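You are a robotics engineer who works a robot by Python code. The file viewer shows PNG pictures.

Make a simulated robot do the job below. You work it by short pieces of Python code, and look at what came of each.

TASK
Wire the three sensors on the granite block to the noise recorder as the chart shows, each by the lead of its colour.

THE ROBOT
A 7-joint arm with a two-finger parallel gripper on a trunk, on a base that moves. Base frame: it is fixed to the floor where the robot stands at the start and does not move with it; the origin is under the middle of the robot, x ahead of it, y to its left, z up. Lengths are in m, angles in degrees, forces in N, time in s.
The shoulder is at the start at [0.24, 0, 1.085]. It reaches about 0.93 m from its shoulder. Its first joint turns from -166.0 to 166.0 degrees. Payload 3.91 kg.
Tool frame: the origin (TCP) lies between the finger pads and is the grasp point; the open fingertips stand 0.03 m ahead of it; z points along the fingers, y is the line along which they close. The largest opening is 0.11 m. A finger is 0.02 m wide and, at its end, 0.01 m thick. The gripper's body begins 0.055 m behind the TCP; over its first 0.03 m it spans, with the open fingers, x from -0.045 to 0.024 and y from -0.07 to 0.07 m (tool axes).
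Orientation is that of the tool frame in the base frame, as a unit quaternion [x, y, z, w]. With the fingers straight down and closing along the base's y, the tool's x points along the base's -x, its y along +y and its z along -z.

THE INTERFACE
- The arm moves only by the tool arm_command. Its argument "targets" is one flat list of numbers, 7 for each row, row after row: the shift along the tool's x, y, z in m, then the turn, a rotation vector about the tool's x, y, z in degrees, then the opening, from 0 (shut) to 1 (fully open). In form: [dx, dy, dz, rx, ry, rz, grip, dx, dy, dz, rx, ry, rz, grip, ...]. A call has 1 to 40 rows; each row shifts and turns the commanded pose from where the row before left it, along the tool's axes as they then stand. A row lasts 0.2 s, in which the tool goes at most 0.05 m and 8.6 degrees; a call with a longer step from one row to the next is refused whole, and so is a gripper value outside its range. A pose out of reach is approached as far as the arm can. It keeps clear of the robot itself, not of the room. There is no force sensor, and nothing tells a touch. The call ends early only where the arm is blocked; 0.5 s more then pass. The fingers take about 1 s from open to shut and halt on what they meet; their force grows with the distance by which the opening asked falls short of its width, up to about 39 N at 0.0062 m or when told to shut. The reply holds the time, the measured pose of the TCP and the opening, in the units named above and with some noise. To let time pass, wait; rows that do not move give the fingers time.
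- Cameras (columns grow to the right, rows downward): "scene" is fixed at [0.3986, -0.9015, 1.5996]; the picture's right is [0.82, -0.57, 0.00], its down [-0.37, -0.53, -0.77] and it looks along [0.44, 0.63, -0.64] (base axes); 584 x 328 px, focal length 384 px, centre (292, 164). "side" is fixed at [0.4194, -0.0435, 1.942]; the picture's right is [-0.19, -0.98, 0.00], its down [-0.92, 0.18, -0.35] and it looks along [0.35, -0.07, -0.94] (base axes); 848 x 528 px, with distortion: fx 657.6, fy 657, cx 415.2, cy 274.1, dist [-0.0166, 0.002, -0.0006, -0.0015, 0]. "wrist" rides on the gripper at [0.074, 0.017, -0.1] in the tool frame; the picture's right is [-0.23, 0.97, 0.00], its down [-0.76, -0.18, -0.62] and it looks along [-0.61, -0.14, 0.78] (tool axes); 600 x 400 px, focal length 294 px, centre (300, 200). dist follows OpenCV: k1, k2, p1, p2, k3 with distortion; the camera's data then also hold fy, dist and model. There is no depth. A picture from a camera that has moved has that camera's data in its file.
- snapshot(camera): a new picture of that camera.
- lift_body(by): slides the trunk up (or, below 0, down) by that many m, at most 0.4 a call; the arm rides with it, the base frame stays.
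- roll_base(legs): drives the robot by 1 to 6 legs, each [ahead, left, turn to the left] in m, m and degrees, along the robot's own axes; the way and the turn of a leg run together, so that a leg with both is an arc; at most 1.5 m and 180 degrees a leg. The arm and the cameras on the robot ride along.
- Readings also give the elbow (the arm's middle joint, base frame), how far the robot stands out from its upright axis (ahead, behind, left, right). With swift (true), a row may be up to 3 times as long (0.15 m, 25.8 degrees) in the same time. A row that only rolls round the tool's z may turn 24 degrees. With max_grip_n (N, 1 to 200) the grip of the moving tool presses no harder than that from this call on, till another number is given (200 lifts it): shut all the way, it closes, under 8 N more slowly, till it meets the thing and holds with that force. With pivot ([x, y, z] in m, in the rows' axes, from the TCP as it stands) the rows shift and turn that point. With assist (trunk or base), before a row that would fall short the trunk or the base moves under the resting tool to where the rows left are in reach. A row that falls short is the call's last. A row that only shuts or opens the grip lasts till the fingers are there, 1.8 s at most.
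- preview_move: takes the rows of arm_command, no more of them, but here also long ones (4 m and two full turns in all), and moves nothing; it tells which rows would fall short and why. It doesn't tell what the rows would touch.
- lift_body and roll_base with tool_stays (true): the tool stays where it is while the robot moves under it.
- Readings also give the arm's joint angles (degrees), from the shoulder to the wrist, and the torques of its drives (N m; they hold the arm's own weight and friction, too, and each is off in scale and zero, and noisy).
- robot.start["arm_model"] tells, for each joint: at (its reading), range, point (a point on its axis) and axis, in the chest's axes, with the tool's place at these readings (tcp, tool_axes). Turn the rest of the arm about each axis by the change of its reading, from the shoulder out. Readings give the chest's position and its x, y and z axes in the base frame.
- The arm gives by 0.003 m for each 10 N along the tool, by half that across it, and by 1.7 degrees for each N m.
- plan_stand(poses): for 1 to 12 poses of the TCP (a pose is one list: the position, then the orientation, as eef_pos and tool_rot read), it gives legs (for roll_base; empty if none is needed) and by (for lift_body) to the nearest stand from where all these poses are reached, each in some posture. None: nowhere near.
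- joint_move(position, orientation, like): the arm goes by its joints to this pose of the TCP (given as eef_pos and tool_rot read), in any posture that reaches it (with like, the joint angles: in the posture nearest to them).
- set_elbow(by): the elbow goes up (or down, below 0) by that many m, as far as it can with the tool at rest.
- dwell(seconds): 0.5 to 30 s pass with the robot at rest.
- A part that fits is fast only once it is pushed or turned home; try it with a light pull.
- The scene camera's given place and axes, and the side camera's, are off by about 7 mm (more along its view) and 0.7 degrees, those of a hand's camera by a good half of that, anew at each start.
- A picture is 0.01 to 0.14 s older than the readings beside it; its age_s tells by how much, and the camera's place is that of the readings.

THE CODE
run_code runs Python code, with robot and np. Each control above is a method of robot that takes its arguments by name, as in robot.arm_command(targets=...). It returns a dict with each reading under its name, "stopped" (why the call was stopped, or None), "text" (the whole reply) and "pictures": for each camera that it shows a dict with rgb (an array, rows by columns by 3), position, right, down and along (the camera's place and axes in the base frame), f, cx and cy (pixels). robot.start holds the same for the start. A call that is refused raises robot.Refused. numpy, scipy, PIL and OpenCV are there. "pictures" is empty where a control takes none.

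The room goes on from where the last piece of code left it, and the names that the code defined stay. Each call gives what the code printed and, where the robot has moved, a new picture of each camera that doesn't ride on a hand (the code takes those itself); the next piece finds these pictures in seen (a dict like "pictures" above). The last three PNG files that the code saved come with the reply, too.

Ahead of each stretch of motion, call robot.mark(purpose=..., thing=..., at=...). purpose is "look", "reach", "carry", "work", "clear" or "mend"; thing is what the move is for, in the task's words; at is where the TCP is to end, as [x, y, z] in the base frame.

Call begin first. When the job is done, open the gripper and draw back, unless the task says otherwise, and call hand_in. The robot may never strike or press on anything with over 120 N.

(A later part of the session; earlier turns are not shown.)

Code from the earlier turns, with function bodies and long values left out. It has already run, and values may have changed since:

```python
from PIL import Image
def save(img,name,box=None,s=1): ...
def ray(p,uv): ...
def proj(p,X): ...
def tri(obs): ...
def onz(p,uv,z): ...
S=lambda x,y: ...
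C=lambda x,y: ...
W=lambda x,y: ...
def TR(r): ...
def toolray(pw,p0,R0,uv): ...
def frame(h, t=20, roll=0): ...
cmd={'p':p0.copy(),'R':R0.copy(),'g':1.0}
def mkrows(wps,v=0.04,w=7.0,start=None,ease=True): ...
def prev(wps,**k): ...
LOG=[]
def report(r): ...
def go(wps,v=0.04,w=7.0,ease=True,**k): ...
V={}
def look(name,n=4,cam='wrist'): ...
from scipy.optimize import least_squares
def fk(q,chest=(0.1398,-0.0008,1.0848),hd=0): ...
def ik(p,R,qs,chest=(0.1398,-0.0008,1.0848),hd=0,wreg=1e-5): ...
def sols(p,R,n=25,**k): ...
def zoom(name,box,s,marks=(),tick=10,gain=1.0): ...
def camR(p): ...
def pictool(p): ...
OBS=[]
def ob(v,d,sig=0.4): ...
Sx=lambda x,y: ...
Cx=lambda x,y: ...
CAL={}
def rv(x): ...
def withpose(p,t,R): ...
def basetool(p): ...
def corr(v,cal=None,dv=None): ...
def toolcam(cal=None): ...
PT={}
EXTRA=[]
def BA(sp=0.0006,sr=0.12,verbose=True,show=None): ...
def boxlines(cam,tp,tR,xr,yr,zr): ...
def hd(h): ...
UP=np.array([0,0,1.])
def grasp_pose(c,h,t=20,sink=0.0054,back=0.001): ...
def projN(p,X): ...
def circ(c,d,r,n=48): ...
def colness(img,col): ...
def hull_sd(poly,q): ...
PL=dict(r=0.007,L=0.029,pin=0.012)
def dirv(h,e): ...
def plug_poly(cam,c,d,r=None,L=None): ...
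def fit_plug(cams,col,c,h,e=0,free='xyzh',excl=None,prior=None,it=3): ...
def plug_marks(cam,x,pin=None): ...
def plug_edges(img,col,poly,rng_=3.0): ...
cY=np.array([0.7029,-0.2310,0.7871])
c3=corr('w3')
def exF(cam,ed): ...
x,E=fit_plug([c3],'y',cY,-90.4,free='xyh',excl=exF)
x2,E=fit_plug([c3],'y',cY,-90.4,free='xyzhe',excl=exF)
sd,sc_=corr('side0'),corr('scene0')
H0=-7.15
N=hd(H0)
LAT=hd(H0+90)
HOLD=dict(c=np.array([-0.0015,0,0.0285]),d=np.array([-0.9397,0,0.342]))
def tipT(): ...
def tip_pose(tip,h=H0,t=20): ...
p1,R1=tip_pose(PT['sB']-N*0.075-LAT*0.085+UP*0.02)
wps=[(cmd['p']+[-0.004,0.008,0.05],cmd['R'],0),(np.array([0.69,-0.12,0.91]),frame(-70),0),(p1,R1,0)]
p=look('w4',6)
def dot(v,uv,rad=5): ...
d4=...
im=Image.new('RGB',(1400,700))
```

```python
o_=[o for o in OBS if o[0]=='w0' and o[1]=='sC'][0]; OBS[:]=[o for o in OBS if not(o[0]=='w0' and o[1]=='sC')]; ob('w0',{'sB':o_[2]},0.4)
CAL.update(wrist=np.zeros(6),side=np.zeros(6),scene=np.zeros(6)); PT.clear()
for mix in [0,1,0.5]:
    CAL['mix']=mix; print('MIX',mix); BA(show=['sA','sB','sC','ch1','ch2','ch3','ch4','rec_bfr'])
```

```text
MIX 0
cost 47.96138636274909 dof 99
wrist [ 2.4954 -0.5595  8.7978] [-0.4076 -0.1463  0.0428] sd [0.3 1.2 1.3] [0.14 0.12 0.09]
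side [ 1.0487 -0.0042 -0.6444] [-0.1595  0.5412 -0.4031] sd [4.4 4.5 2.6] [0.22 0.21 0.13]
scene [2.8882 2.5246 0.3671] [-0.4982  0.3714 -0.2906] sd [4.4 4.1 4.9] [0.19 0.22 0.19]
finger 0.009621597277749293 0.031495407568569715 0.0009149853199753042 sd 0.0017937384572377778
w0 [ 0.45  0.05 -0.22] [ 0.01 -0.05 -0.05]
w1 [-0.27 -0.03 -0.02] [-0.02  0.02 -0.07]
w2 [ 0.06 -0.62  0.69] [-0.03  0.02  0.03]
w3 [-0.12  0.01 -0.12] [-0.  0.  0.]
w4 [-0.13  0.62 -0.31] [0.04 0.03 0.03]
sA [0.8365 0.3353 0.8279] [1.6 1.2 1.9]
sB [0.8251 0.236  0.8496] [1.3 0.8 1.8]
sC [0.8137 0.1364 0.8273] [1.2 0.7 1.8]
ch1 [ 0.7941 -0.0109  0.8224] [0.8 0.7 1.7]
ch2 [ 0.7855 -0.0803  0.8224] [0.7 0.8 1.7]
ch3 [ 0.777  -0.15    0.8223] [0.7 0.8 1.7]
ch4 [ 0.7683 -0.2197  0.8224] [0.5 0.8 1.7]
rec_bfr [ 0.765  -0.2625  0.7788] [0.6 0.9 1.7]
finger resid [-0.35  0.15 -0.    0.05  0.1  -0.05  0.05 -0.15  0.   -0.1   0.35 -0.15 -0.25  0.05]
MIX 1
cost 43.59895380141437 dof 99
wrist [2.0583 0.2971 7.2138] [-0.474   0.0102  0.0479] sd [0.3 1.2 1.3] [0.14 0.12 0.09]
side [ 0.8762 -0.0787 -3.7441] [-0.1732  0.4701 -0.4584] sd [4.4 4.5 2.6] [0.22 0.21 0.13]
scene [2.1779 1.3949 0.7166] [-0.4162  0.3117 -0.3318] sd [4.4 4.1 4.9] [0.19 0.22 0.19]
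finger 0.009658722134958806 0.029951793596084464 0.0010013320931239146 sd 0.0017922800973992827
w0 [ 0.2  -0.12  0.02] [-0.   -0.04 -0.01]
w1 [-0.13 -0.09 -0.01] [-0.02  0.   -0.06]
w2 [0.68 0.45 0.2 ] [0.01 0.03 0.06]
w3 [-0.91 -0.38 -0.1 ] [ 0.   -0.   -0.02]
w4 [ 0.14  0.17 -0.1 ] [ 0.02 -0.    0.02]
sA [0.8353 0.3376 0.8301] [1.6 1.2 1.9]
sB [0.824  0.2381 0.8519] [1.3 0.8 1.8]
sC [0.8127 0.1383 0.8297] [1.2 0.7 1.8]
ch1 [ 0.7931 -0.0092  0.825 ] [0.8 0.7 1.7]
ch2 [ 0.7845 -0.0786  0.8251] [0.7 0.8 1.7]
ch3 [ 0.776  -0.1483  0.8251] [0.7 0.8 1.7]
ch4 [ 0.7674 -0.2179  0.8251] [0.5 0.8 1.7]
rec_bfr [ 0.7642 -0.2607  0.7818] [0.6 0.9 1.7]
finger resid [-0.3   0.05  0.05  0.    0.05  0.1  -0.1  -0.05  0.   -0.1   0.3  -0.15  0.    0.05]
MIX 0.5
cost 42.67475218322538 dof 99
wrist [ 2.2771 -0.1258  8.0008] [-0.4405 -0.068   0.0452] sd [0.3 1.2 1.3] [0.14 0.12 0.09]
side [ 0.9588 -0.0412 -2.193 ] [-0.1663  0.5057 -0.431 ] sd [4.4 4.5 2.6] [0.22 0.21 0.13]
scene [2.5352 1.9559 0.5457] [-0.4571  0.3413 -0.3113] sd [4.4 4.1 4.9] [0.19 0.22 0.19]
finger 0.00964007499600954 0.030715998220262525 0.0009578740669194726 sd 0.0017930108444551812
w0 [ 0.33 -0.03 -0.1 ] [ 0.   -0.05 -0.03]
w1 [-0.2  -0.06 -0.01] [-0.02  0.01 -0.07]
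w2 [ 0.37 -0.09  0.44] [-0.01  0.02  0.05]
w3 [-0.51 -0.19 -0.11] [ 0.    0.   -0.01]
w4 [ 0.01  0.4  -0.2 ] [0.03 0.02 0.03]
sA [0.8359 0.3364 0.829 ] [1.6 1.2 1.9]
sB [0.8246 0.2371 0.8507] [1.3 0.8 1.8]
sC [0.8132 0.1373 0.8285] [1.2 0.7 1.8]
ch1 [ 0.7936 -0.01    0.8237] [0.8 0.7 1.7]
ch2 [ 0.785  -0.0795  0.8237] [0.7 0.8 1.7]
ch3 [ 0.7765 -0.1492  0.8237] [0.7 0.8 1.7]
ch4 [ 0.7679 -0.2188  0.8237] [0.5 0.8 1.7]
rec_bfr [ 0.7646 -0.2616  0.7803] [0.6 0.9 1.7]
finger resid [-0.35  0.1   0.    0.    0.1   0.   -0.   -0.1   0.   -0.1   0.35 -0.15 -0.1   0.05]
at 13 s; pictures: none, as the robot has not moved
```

```python
def held_fit(v,col,free='xz',show='b.png'):
    tc=dict(toolcam()); tc['rgb']=V[v]['rgb']
    # work in a level frame: rotate the tool frame by the 20 degree lean
    Rl=frame(0,20); cam=withpose(tc,Rl@tc['position'],Rl@camR(tc)); c=Rl@HOLD['c']
    x,E=fit_plug([cam],col,c,0,0,free=free,excl=exF,prior=lambda z:np.array([(z[1])/0.0003,z[4]/3,(z[2]-c[2])/0.001]))
    print('held c',Rl.T@x[:3],'h,e',x[3:5],'tip',Rl.T@(x[:3]+dirv(x[3],x[4])*0.026),'prev tip',tipT())
    return x,cam,Rl,E
x,cam,Rl,E=held_fit('w3','y','xyzhe'); x,cam,Rl,E=held_fit('w4','y','xyzhe')
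c3=corr('w3'); x,E=fit_plug([c3],'y',np.array([0.7028,-0.231,PT['Yfar'][2]]),-90.4,free='xyh',excl=exF); print('in tool',c3['tR'].T@(x[:3]-c3['tp']),c3['tR'].T@dirv(x[3],x[4]))
print(np.degrees(np.arctan2(*(PT['ch1']-PT['ch4'])[:2])),np.degrees(np.arctan2(*(PT['sA']-PT['sC'])[:2])))
tc=toolcam()
for so in [0.008,0.012,0.016]:
    for lat in [0,0.004,0.006,0.008]: print(so,lat,proj(tc,tipT()+HOLD['d']*so-np.array([0,lat,0])).round(1))
```

```text
plug [ 0.011   0.     -0.0268 -0.797  -1.5454  0.007   0.028 ] n [91] med res 0.13
held c [-0.0011  0.      0.029 ] h,e [-0.797  -1.5454] tip [-0.0253 -0.0004  0.0385] prev tip [-0.0259  0.      0.0374]
plug [ 0.0107 -0.     -0.0262 -1.7582 -3.2788  0.007   0.028 ] n [88] med res 0.12
held c [-0.0011 -0.      0.0283] h,e [-1.7582 -3.2788] tip [-0.025  -0.0008  0.0386] prev tip [-0.0259  0.      0.0374]
plug [  0.7026  -0.2307   0.7869 -90.4951   0.       0.007    0.028 ] n [93] med res 0.23
in tool [-0.001   0.0002  0.0285] [-0.9404 -0.0029  0.3402]
7.019229101106109 6.512017129694317
0.008 0 [309.9 192.3]
0.008 0.004 [303.1 193.6]
0.008 0.006 [299.7 194.2]
0.008 0.008 [296.4 194.8]
0.012 0 [311.2 195.8]
0.012 0.004 [304.5 197.1]
0.012 0.006 [301.2 197.7]
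0.012 0.008 [297.9 198.3]
0.016 0 [312.4 199.2]
0.016 0.004 [305.9 200.4]
0.016 0.006 [302.6 201. ]
0.016 0.008 [299.4 201.6]
at 13 s; pictures: none, as the robot has not moved
```

```python
HOLD['c']=np.array([-0.0011,0,0.0286])
H0=-7.05; N=hd(H0); LAT=hd(H0+90)
p2,R2=tip_pose(PT['sB']-N*0.012+LAT*0.007,H0)
r=go([(p2-N*0.018-LAT*0.02+UP*0.004,R2,0),(p2,R2,0)],v=0.022)
p=look('w5',6); c5=corr('w5'); zoom('w5',(220,110,400,270),7,[proj(c5,PT['sB'])],gain=1.3).save('a.png')
```

```text
t 14.4 stopped None p [0.7776 0.251  0.8773] err mm [0.6114 1.0074 0.0727] rot err [ 0.   -0.19 -0.28] grip 0.0123
  q [-76.8, 82.2, 85.7, 95.9, -78.5, -75.4, -11.6] tau [0.69, 17.77, -9.11, 1.33, 0.09, 0.6, 0.0] elbow [0.3549, 0.3375, 1.0444] trunk [-0.604, 0.078]
w5 cam in measured tool [ 0.0736  0.015  -0.0991] in cmd tool [ 0.0734  0.0165 -0.0987] age 0.02
at 14 s; pictures: scene, side, a.png
```

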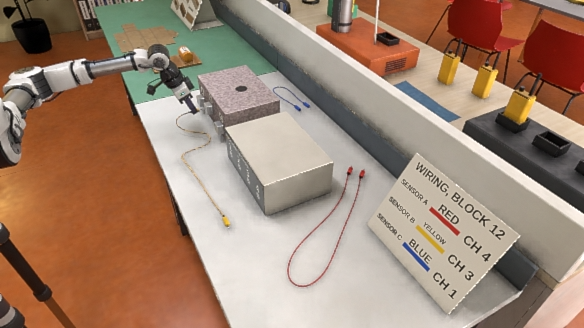

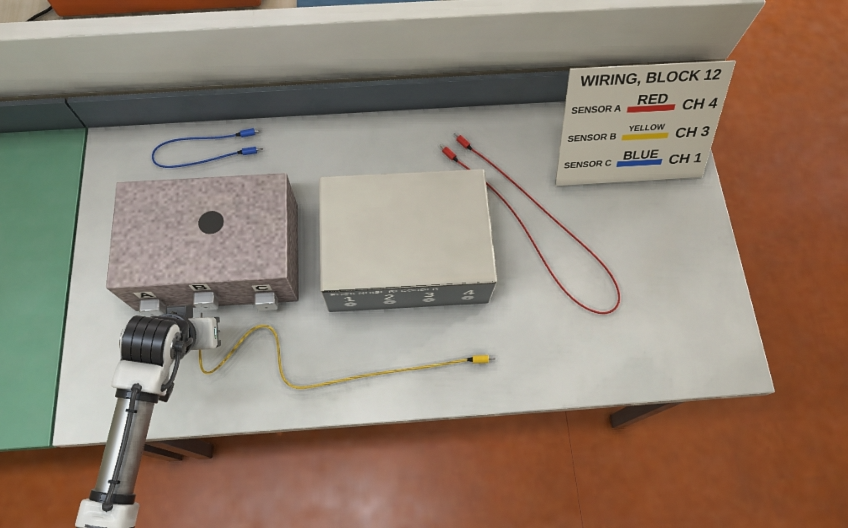

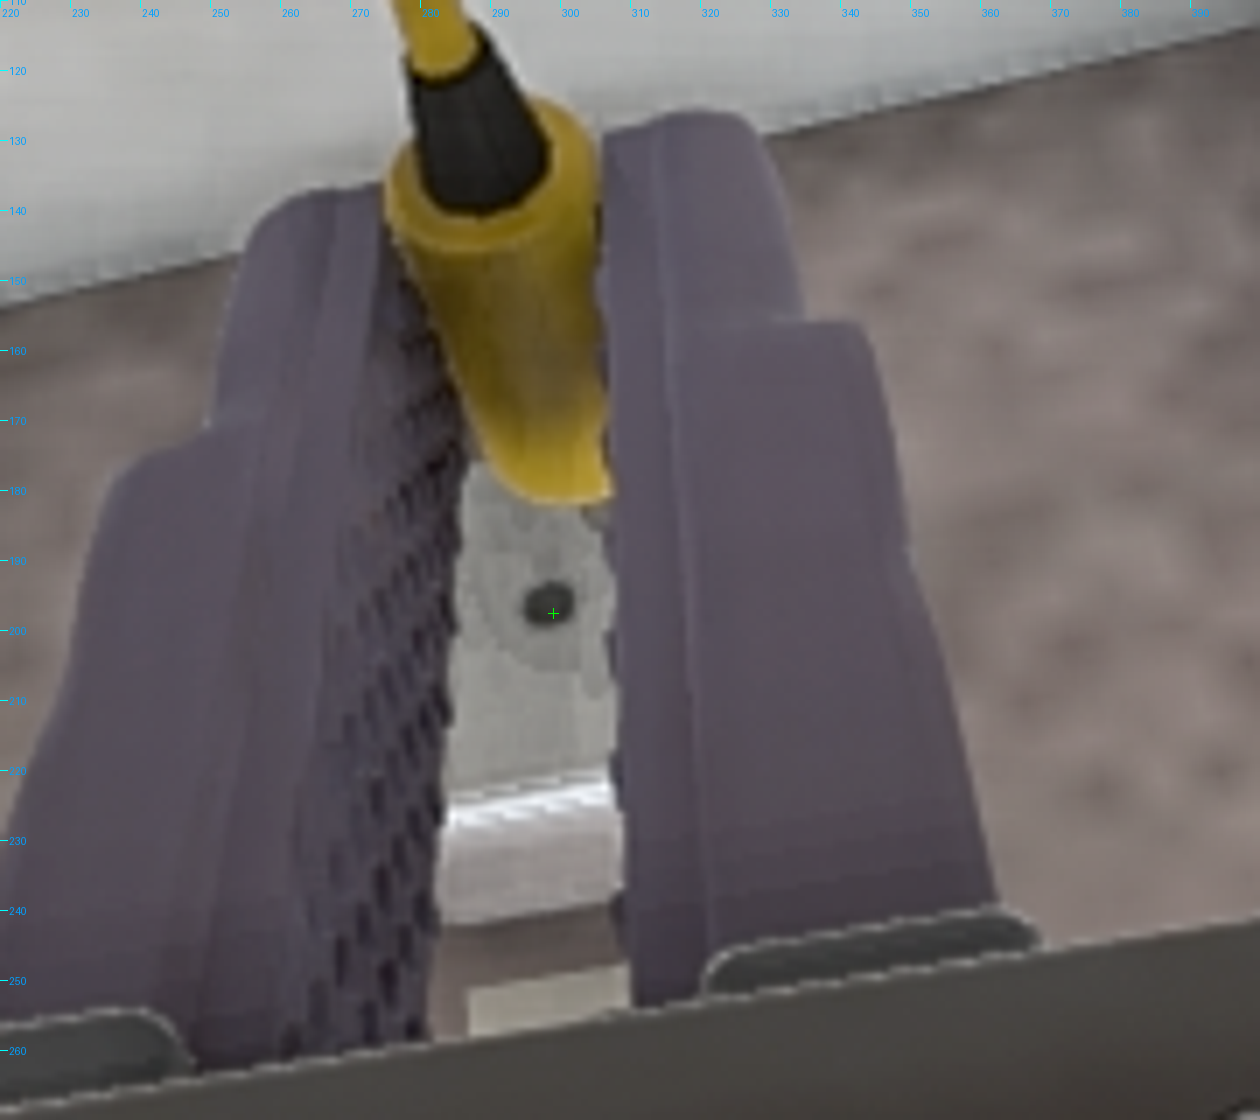

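```python
d5={k:dot('w5',proj(c5,PT[k]),r_) for k,r_ in [('sB',6),('sA',7),('sC',6)]}; print(d5,{k:proj(c5,PT[k]) for k in d5}); ob('w5',d5,0.25)
BA(show=['sA','sB','sC','ch1','ch4','Yfar'])
c5=corr('w5')
def offs(c,k):
    tip=c['tp']+c['tR']@tipT(); e=PT[k]-tip; print('to hole: along %.2f lat %.2f up %.2f mm'%(e@N*1e3,e@LAT*1e3,e[2]*1e3)); return e
offs(c5,'sB'); print(c5['tp']-cmd['p'])
c3=corr('w3'); x,E=fit_plug([c3],'y',np.array([0.7028,-0.231,PT['Yfar'][2]]),-90.4,free='xyh',excl=exF); print('in tool',c3['tR'].T@(x[:3]-c3['tp']),c3['tR'].T@dirv(x[3],x[4]))
print(np.degrees(np.arctan2(*(PT['ch1']-PT['ch4'])[:2])),np.degrees(np.arctan2(*(PT['sA']-PT['sC'])[:2])))
zoom('w5',(0,0,600,400),2.5,list(d5.values())).save('a.png')
tc=toolcam(); Rl=np.eye(3)
zoom('w5',(265,110,335,210),11,[projN(tc,circ(HOLD['c']+HOLD['d']*s_,HOLD['d'],r_)) for s_,r_ in [(-0.014,0.007),(0.014,0.007),(0.026,0.002)]],gain=1.3).save('b.png')
```

```text
{'sB': array([298.4779, 196.4475]), 'sA': array([464.7591, 131.5991]), 'sC': array([152.3275, 196.4268])} {'sB': array([299.0961, 197.6757]), 'sA': array([465.6665, 132.9062]), 'sC': array([153.1375, 197.5052])}
cost 43.82297077014559 dof 105
wrist [ 2.2889 -0.1555  8.1137] [-0.4261 -0.0693  0.0214] sd [0.3 1.2 1.2] [0.13 0.11 0.08]
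side [ 0.3689  0.0405 -1.6522] [-0.1726  0.5357 -0.4687] sd [4.3 4.5 2.2] [0.22 0.2  0.12]
scene [2.8538 1.8856 0.8764] [-0.4705  0.3186 -0.3356] sd [4.4 4.1 4.8] [0.19 0.21 0.19]
finger 0.00963744495699594 0.030812816634740982 0.0009492806993006375 sd 0.0017673117239938047
w0 [ 0.33 -0.04 -0.11] [-0.01 -0.05 -0.02]
w1 [-0.21 -0.07 -0.01] [-0.02  0.01 -0.06]
w2 [ 0.35 -0.06  0.4 ] [-0.01  0.03  0.05]
w3 [-0.54 -0.17 -0.17] [ 0.    0.   -0.01]
w4 [-0.15  0.32 -0.42] [0.02 0.04 0.02]
w5 [0.2  0.04 0.32] [ 0.01 -0.02  0.02]
sA [0.8355 0.3362 0.8286] [1.4 0.8 1.9]
sB [0.8243 0.237  0.8504] [1.1 0.5 1.7]
sC [0.8129 0.1372 0.8282] [0.9 0.6 1.7]
ch1 [ 0.7934 -0.01    0.8235] [0.7 0.7 1.6]
ch4 [ 0.7678 -0.2189  0.8235] [0.5 0.8 1.6]
Yfar [ 0.7031 -0.2313  0.7867] [0.4 0.7 1.7]
finger resid [-0.35  0.05  0.   -0.    0.1   0.05 -0.   -0.05  0.05 -0.15  0.35 -0.15 -0.1   0.05]
to hole: along 10.95 lat -7.37 up -0.17 mm
[ 0.0007  0.0002 -0.0003]
plug [  0.7026  -0.2308   0.7867 -90.4517   0.       0.007    0.028 ] n [93] med res 0.21
in tool [-0.0011  0.0001  0.0287] [-0.9404 -0.0022  0.3402]
6.96942433632617 6.503730453479937
at 14 s; pictures: a.png, b.png
```

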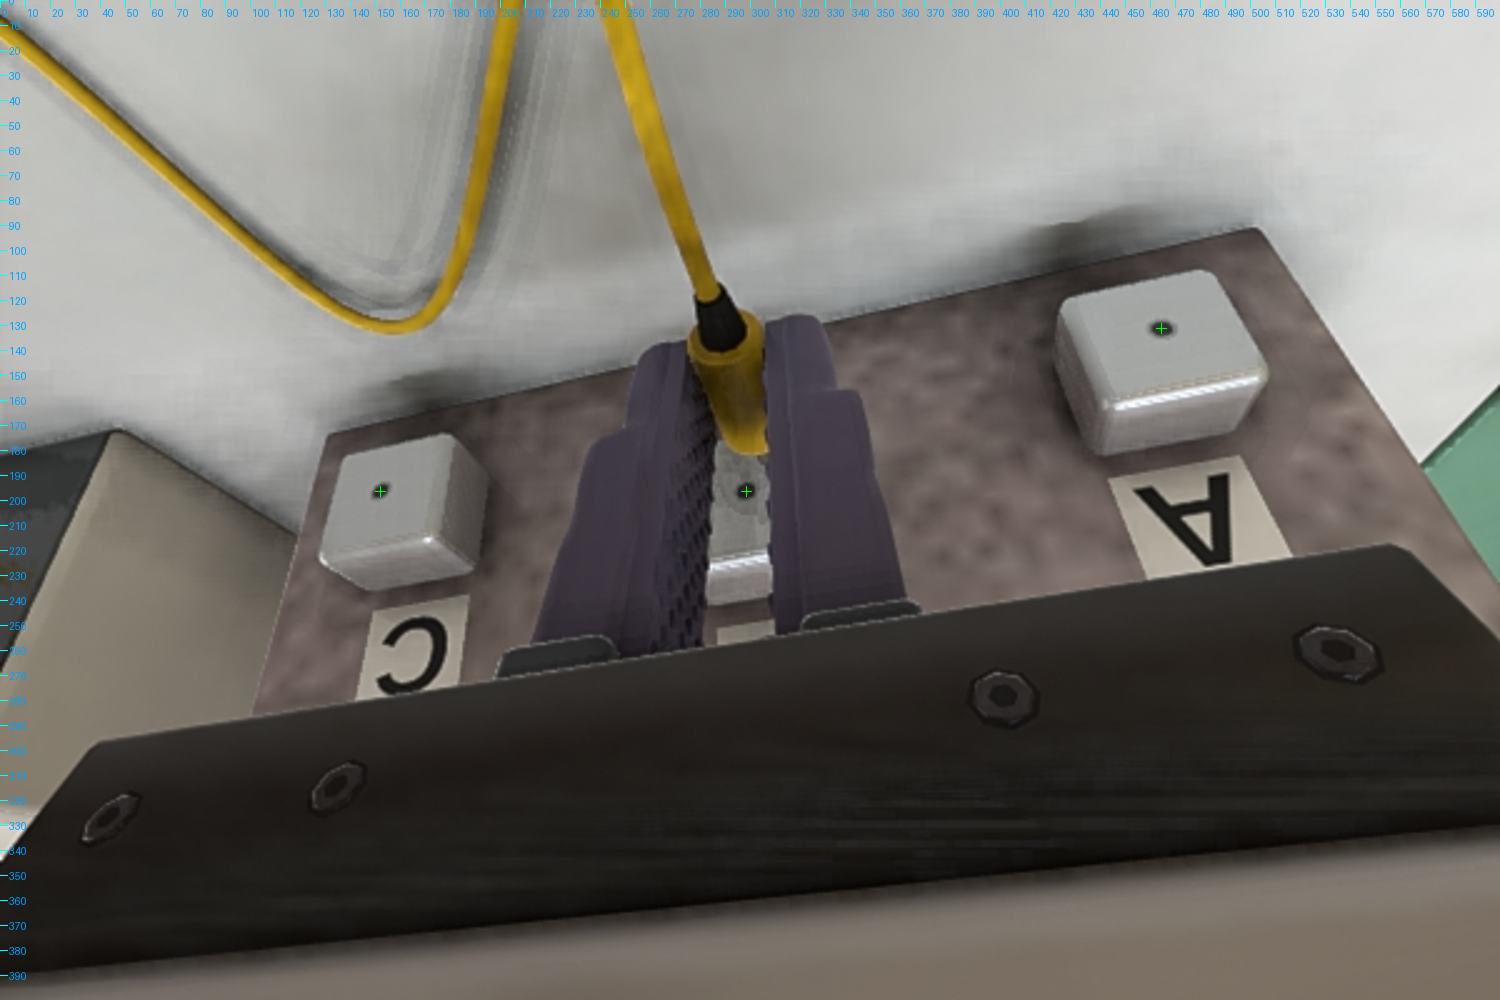

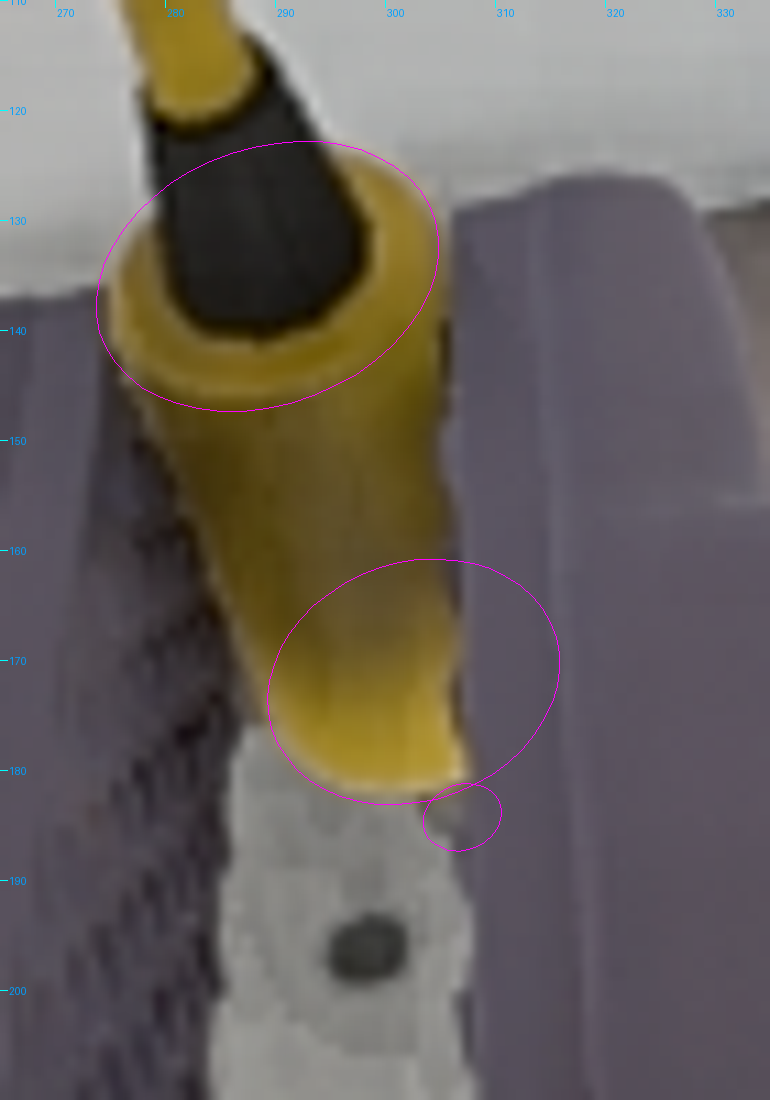

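```python
HOLD['c']=np.array([-0.0011,0.0002,0.0286])
def reloc(v,d,sig=0.25):
    V[v]['bt']=basetool(V[v])
    def f(x):
        c=corr(v,dv=x); return np.concatenate([(proj(c,PT[k])-uv)/sig for k,uv in d.items()]+[x/np.array([.0008]*3+[.002]*3)])
    s=least_squares(f,np.zeros(6),x_scale=1e-3); CAL['dv'][v]=s.x; print('reloc',(s.x[:3]*1e3).round(2),np.degrees(s.x[3:]).round(2),'res',(s.fun[:-6]*sig).round(2)); return corr(v)
def autodots(v,ks,rad=6):
    c=corr(v); return {k:dot(v,proj(c,PT[k]),rad) for k in ks}
H0=-6.6; N=hd(H0); LAT=hd(H0+90)
bias=c5['tp']-cmd['p']
p3,R3=tip_pose(PT['sB']-N*0.003-bias,H0)
r=go([(p3,R3,0)],v=0.005)
look('w6',6); c6=reloc('w6',autodots('w6',['sA','sC'],6.5)); offs(c6,'sB')
```

```text
t 15.7 stopped None p [0.7826 0.2403 0.876 ] err mm [-1.3541 -0.8111 -1.1308] rot err [ 0.27 -0.09 -0.22] grip 0.0123
  q [-75.4, 82.1, 85.7, 95.7, -77.8, -75.5, -13.3] tau [0.98, 17.4, -9.19, 0.88, 0.09, 0.56, 0.05] elbow [0.3631, 0.3363, 1.0405] trunk [-0.604, 0.078]
w6 cam in measured tool [ 0.0714  0.0156 -0.0994] in cmd tool [ 0.0729  0.0147 -0.0988] age 0.049
reloc [0.68 0.8  0.34] [-0.03 -0.01  0.08] res [ 0.01 -0.04  0.06  0.08]
to hole: along 3.26 lat 1.08 up 0.43 mm
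at 16 s; pictures: scene, side
```

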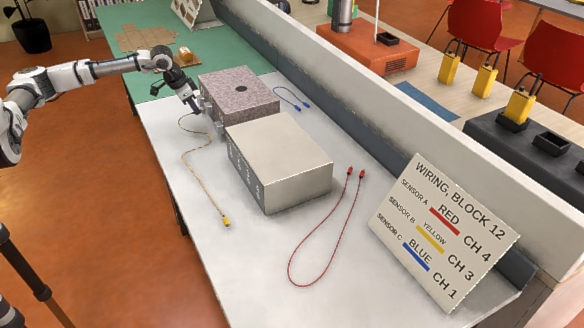

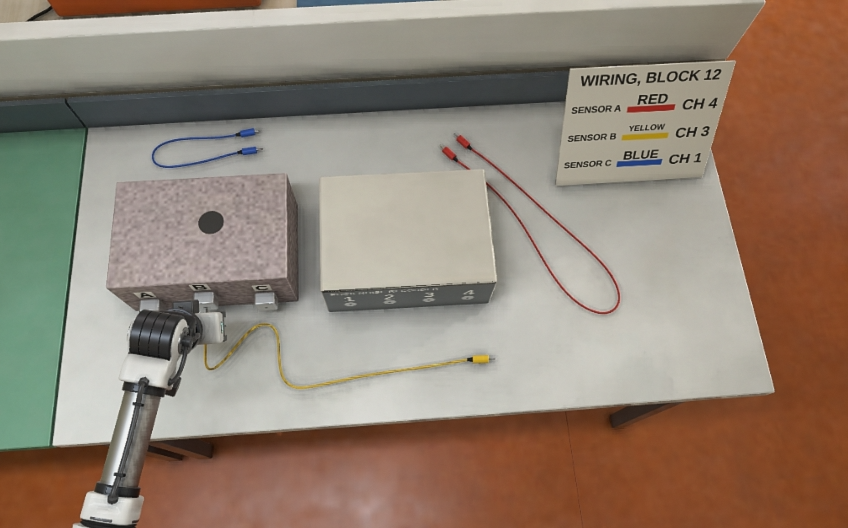

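```python
robot.mark(purpose='work',thing='push the yellow plug into sensor B',at=[float(a) for a in cmd['p']+N*0.016])
pa=cmd['p']+LAT*0.0009+UP*0.0004
r=go([(pa+N*0.002,R3,0),(pa+N*0.009,R3,0)],v=0.0025,ease=False)
look('w7',6); c7=reloc('w7',autodots('w7',['sA','sC'],6.5)); offs(c7,'sB'); print((c7['tp']-cmd['p'])*1e3)
def heldpic(v,fn='b.png'):
    tc=toolcam(); zoom(v,(255,105,345,235),8,[projN(tc,circ(HOLD['c']+HOLD['d']*s_,HOLD['d'],r_)) for s_,r_ in [(-0.014,0.007),(0.014,0.007),(0.026,0.002)]],gain=1.3).save(fn)
heldpic('w7')
```

```text
t 16.8 stopped None p [0.7918 0.2418 0.879 ] err mm [-1.1979  0.8293  1.4692] rot err [-0.07 -0.07 -0.28] grip 0.0123
  q [-74.1, 82.2, 85.3, 93.8, -78.0, -75.6, -12.6] tau [2.07, 17.75, -9.02, 0.5, 0.4, 1.0, 0.0] elbow [0.3714, 0.3333, 1.0419] trunk [-0.604, 0.078]
w7 cam in measured tool [ 0.0727  0.0151 -0.0987] in cmd tool [ 0.0735  0.0164 -0.1004] age 0.034
reloc [ 0.36  0.22 -0.4 ] [ 0.01 -0.    0.01] res [-0.01 -0.    0.03 -0.01]
to hole: along -4.81 lat -0.61 up -1.01 mm
[-0.4544  0.2077  0.3693]
at 17 s; pictures: scene, side, b.png
```

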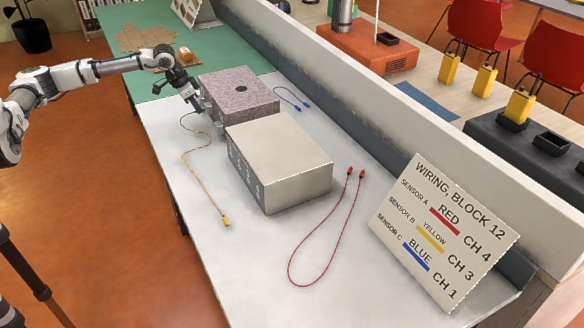

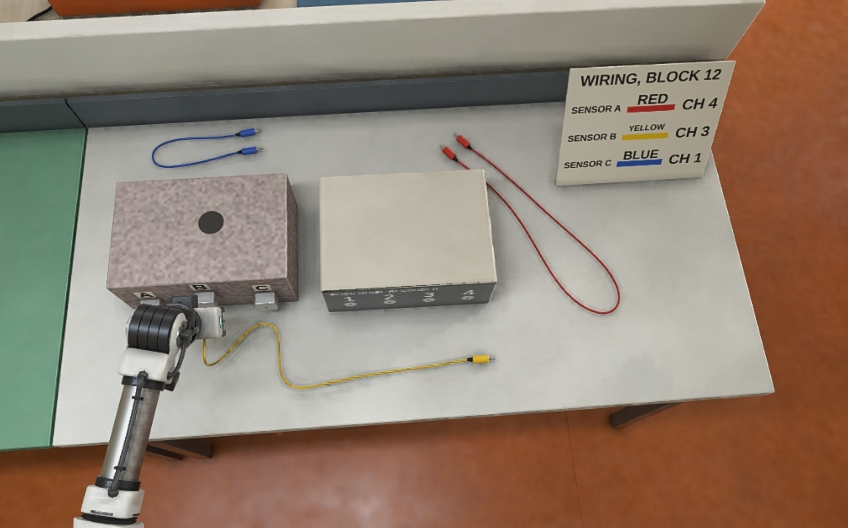

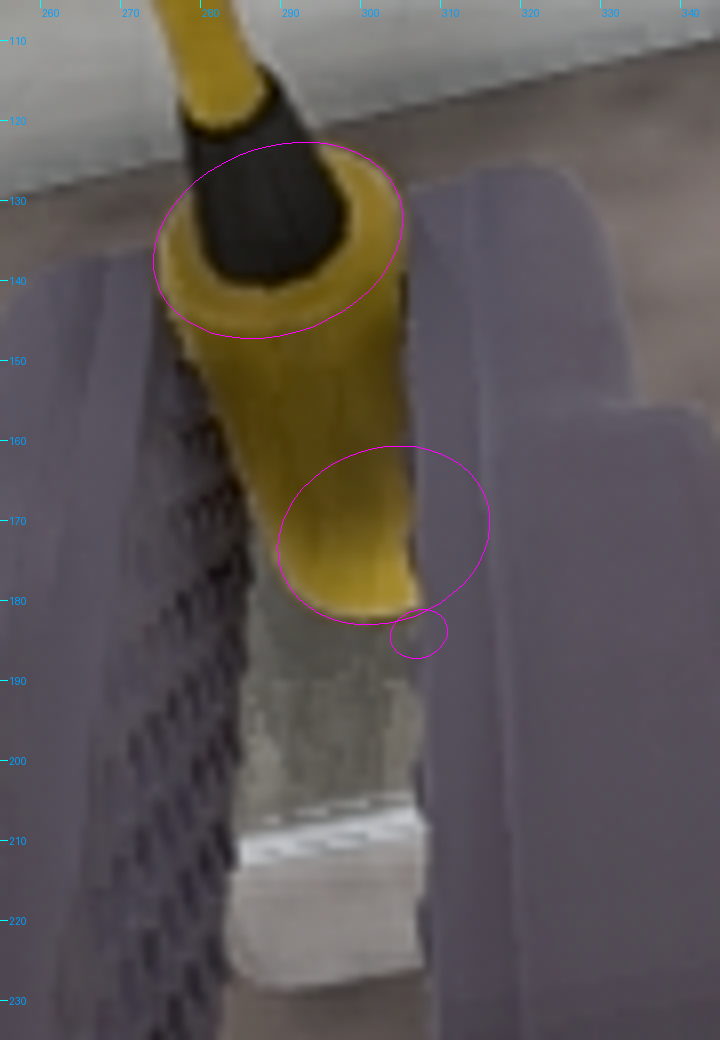

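```python
def force(r,rref):
    q=np.array(r['joint angles']); hdg=r['robot x, y, heading'][2]; p,R,_=fk(q,r['chest position'],hdg); tip=p+R@HOLD['c']; J=[]
    for i in range(7):
        d=np.zeros(7);d[i]=0.01; a,B,_=fk(q+d,r['chest position'],hdg); J.append((a+B@HOLD['c']-tip)/np.radians(0.01))
    J=np.array(J); dt=np.array(r['joint torques'])-np.array(rref['joint torques']); w=1/np.array([.4,.5,.3,.35,.08,.06,.05])
    F=np.linalg.lstsq(J*w[:,None],dt*w,rcond=None)[0]; print('push force along %.1f lat %.1f up %.1f'%(F@N,F@LAT,F[2])); return F
ref=LOG[-2]; force(LOG[-1],ref)
r=go([(cmd['p']+N*0.0097-UP*0.0005-LAT*0.0003,R3,0)],v=0.0025,ease=False); force(r,ref)
look('w8',6); c8=reloc('w8',autodots('w8',['sA','sC'],6.5)); offs(c8,'sB'); print((c8['tp']-cmd['p'])*1e3); heldpic('w8')
```

```text
push force along 2.8 lat 0.7 up -1.3
t 17.9 stopped None p [0.7995 0.24   0.8784] err mm [-3.0991  0.4422  1.3692] rot err [ 0.16  0.39 -0.13] grip 0.0123
  q [-72.7, 82.6, 85.9, 92.0, -78.5, -75.2, -12.4] tau [3.68, 17.53, -9.77, 0.0, 0.86, 2.51, 0.02] elbow [0.3795, 0.3329, 1.0483] trunk [-0.604, 0.078]
push force along 10.5 lat 1.4 up -3.0
w8 cam in measured tool [ 0.0731  0.0163 -0.1005] in cmd tool [ 0.0748  0.0165 -0.1034] age 0.019
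reloc [-0.06  0.27 -0.42] [ 0.02  0.   -0.01] res [-0.    0.01  0.01 -0.03]
to hole: along -11.60 lat -0.40 up -1.00 mm
[-3.1545  0.4612  1.1406]
at 18 s; pictures: scene, side, b.png
```

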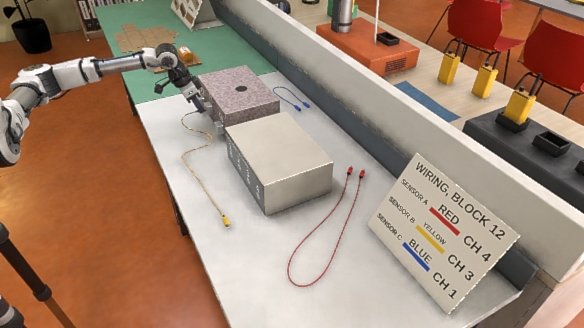

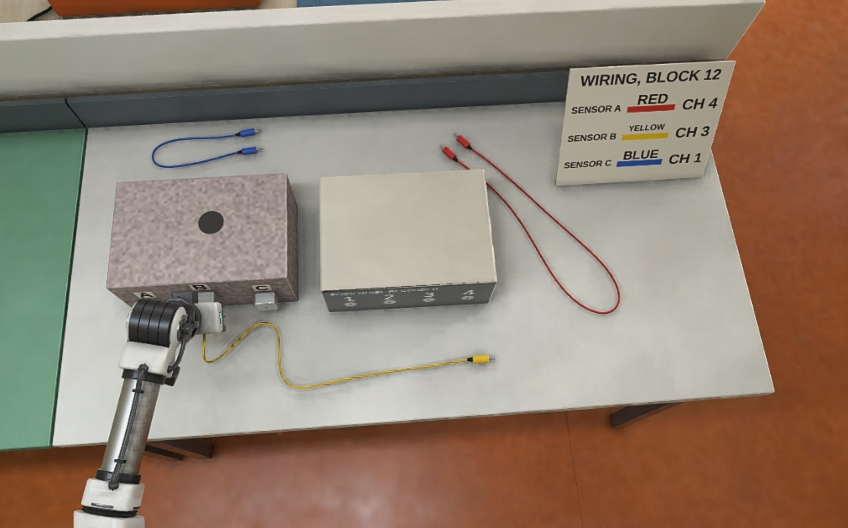

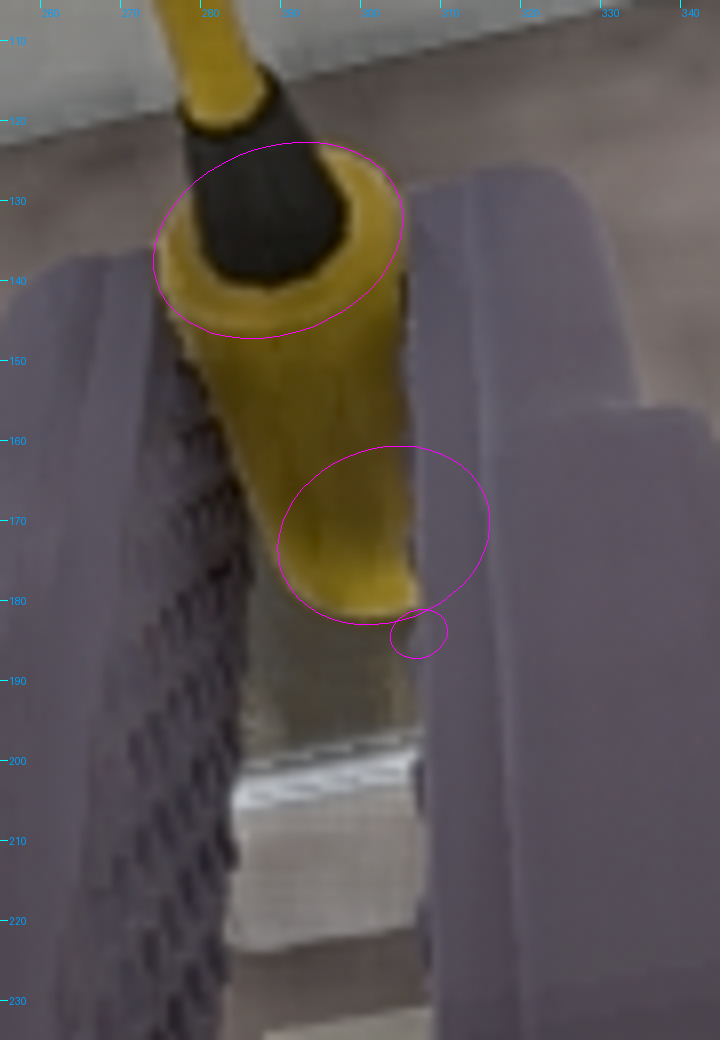

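```python
r=go([(cmd['p']+N*0.0025,R3,0)],v=0.0015,ease=False); force(r,ref)
look('w9',6); c9=reloc('w9',autodots('w9',['sA','sC'],6.5)); offs(c9,'sB'); print((c9['tp']-cmd['p'])*1e3); heldpic('w9')
```

```text
t 18.5 stopped None p [0.7997 0.24   0.8785] err mm [-5.3826  0.7296  1.4692] rot err [ 0.09  0.73 -0.26] grip 0.0123
  q [-72.4, 82.6, 85.8, 91.7, -78.7, -75.5, -12.3] tau [5.89, 18.73, -11.01, -0.54, 1.41, 3.99, 0.07] elbow [0.3815, 0.3287, 1.0495] trunk [-0.604, 0.078]
push force along 17.7 lat 2.3 up -3.0
w9 cam in measured tool [ 0.074   0.0158 -0.0992] in cmd tool [ 0.0773  0.0163 -0.1033] age 0.037
reloc [0.29 0.53 0.46] [-0.01 -0.01  0.04] res [ 0.02 -0.01  0.01  0.04]
to hole: along -11.70 lat -0.50 up -0.90 mm
[-5.3495  0.8936  1.2709]
at 19 s; pictures: scene, side, b.png
```

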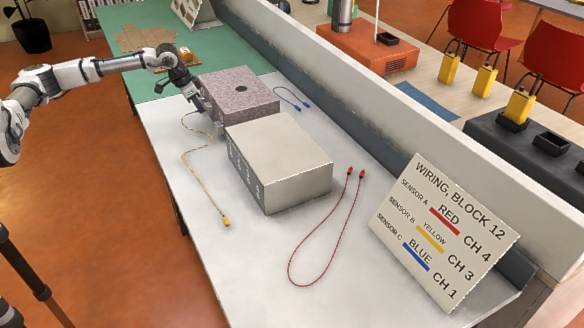

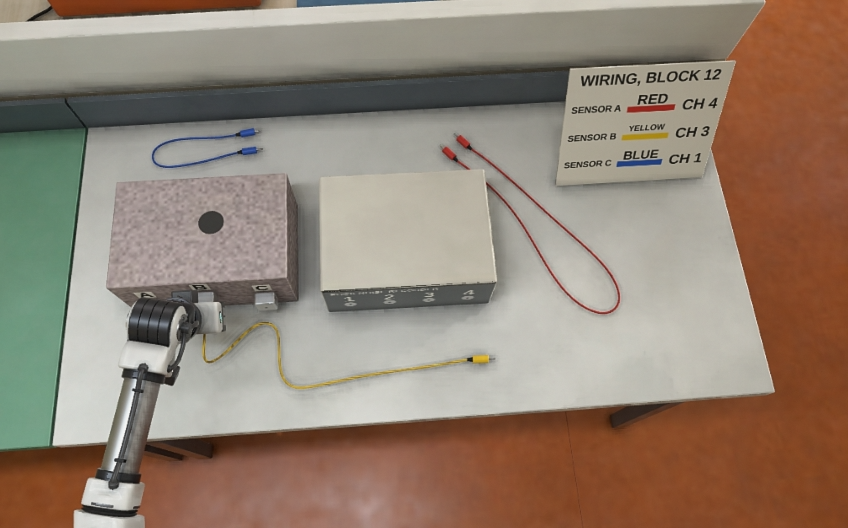

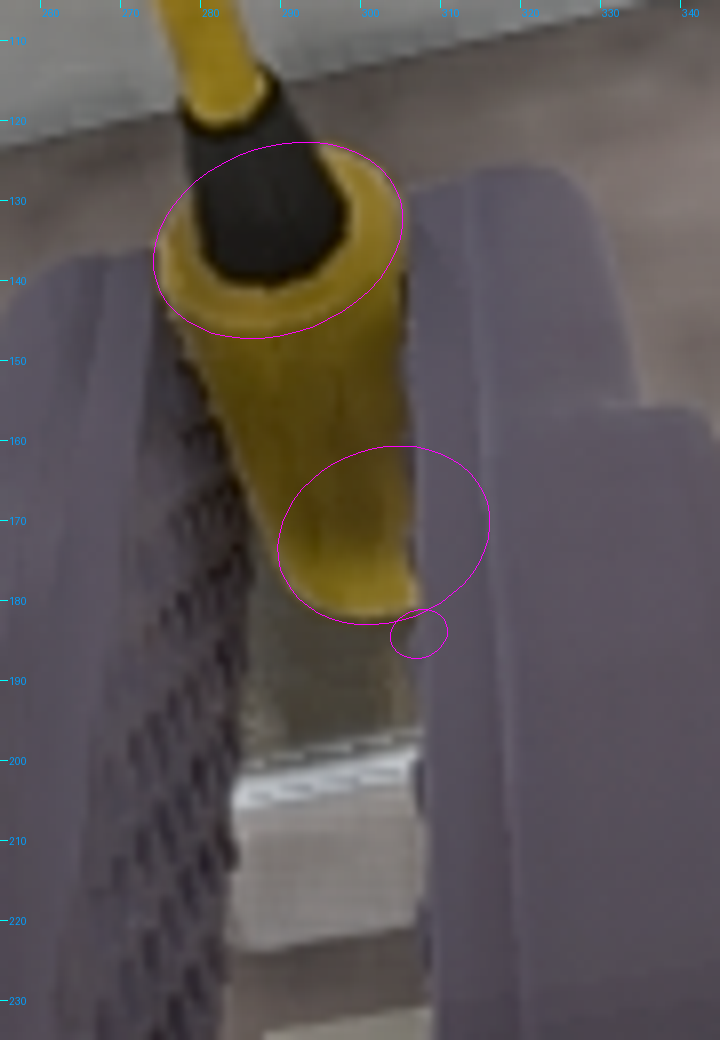

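```python
r=go([(cmd['p']-N*0.0070+UP*0.0008+LAT*0.0002,R3,0)],v=0.003,ease=False); force(r,ref)
look('w10',6); c10=reloc('w10',autodots('w10',['sA','sC'],6.5)); offs(c10,'sB'); print((c10['tp']-cmd['p'])*1e3)
```

```text
t 19.5 stopped None p [0.7993 0.2399 0.8781] err mm [ 1.148  -0.3737  0.2692] rot err [ 0.11 -0.08 -0.02] grip 0.0123
  q [-73.1, 82.4, 85.7, 92.7, -78.0, -75.0, -12.6] tau [1.14, 17.16, -8.72, 0.95, 0.04, 0.6, 0.11] elbow [0.3771, 0.3288, 1.047] trunk [-0.604, 0.078]
push force along 0.5 lat -0.2 up -1.0
w10 cam in measured tool [ 0.073   0.0174 -0.0986] in cmd tool [ 0.0719  0.017  -0.0984] age 0.022
reloc [-0.52  0.1   0.38] [ 0.    0.01 -0.  ] res [ 0.03 -0.   -0.03  0.01]
to hole: along -11.62 lat -0.43 up -1.00 mm
[ 1.0814 -0.2036  0.0204]
at 19 s; pictures: scene, side
```

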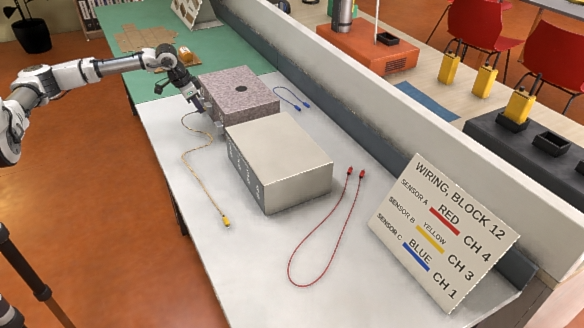

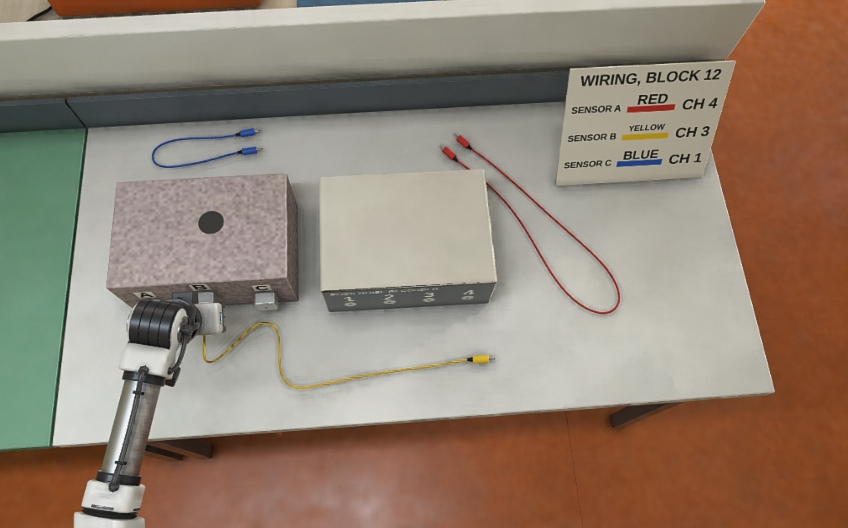

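```python
r=go([(cmd['p']-N*0.0015,R3,0)],v=0.003,ease=False); force(r,ref)
look('w11',6); c11=reloc('w11',autodots('w11',['sA','sC'],6.5)); offs(c11,'sB'); print((c11['tp']-cmd['p'])*1e3)
```

```text
t 19.7 stopped None p [0.7992 0.2399 0.878 ] err mm [ 2.5381 -0.5461  0.1692] rot err [ 0.23 -0.32 -0.11] grip 0.0123
  q [-73.3, 82.3, 85.7, 92.9, -77.9, -74.8, -12.7] tau [0.11, 16.67, -7.7, 1.81, -0.57, -0.39, 0.06] elbow [0.3751, 0.333, 1.0432] trunk [-0.604, 0.078]
push force along -4.7 lat -1.8 up -0.8
w11 cam in measured tool [ 0.0732  0.0162 -0.0989] in cmd tool [ 0.0711  0.0158 -0.0979] age 0.039
reloc [-0.41  0.56  0.22] [-0.01  0.01  0.03] res [ 0.03 -0.03 -0.01  0.02]
to hole: along -11.54 lat -0.38 up -1.04 mm
[ 2.3825 -0.4466 -0.0813]
at 20 s; pictures: scene, side
```

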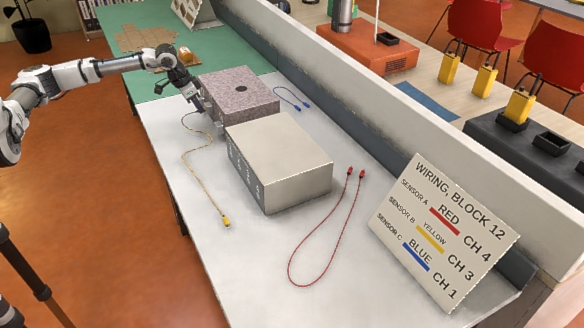

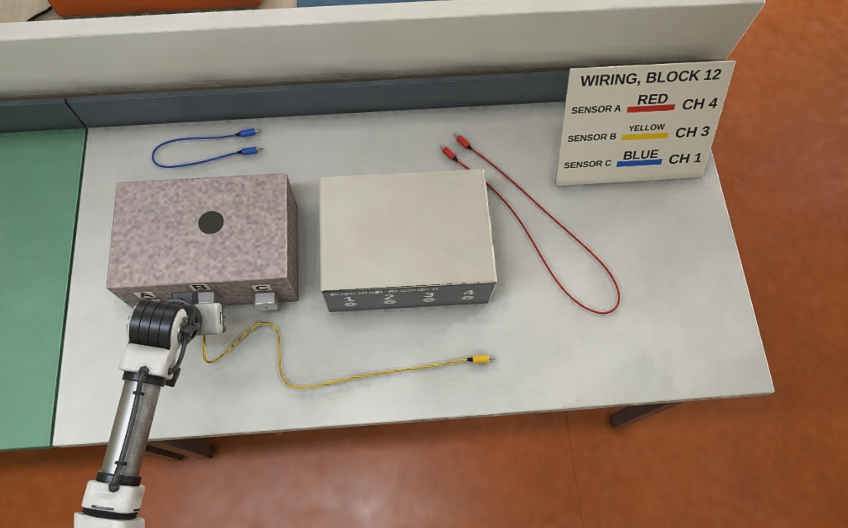

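```python
ZP=PT['Yfar'][2]
look('side2',6,'side'); s2=corr('side2')
xY,E=fit_plug([s2],'y',onz(s2,(481,359),ZP),-95,free='xyh')
G=0.028/0.11
robot.mark(purpose='clear',thing='yellow plug in sensor B',at=[float(a) for a in cmd['p']-N*0.04+UP*0.05])
def release(back=0.0017):
    rows,end=mkrows([(cmd['p']+N*back,cmd['R'],0)],ease=False)
    rows=np.vstack([rows,[0,0,0,0,0,0,G]]); end['g']=G
    r=robot.arm_command(targets=[float(x) for x in rows.ravel()]); cmd.update(end); report(r); return r
r=release()
pA=cmd['p']-N*0.008+UP*0.03
r=go([(pA,cmd['R'],G),(np.array([0.745,0.17,0.93]),frame(-15),G)],v=0.025)
look('w12',6); c=corr('w12'); 
cB=PT['sB']-N*0.014
zoom('w12',(0,0,600,400),2.5).save('a.png')
u=proj(c,cB); zoom('w12',(int(u[0]-45),int(u[1]-45),int(u[0]+45),int(u[1]+45)),10,plug_marks(c,np.r_[cB,H0,0,0.007,0.028],1e-5),gain=1.3).save('b.png')
```

```text
plug [  0.661   -0.2228   0.7867 -97.3918   0.       0.007    0.028 ] n [59] med res 0.34
t 20.6 stopped None p [0.7992 0.24   0.878 ] err mm [ 0.8494 -0.2507  0.1692] rot err [ 0.03  0.15 -0.15] grip 0.0283
  q [-72.9, 82.4, 85.6, 92.4, -78.3, -75.3, -12.6] tau [1.13, 18.83, -9.18, 0.82, -0.03, 0.44, 0.06] elbow [0.378, 0.3281, 1.0458] trunk [-0.604, 0.078]
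t 22.3 stopped None p [0.7448 0.1697 0.9309] err mm [-0.2 -0.3  0.9] rot err [0.18 0.01 0.1 ] grip 0.0283
  q [-77.0, 85.9, 81.2, 108.8, -83.1, -80.4, -16.5] tau [0.84, 15.66, -8.76, 0.12, -0.05, 0.56, 0.08] elbow [0.3535, 0.3429, 1.0616] trunk [-0.6, 0.082]
w12 cam in measured tool [ 0.074   0.0173 -0.0983] in cmd tool [ 0.0737  0.0166 -0.0993] age 0.027
at 22 s; pictures: scene, side, a.png, b.png
```

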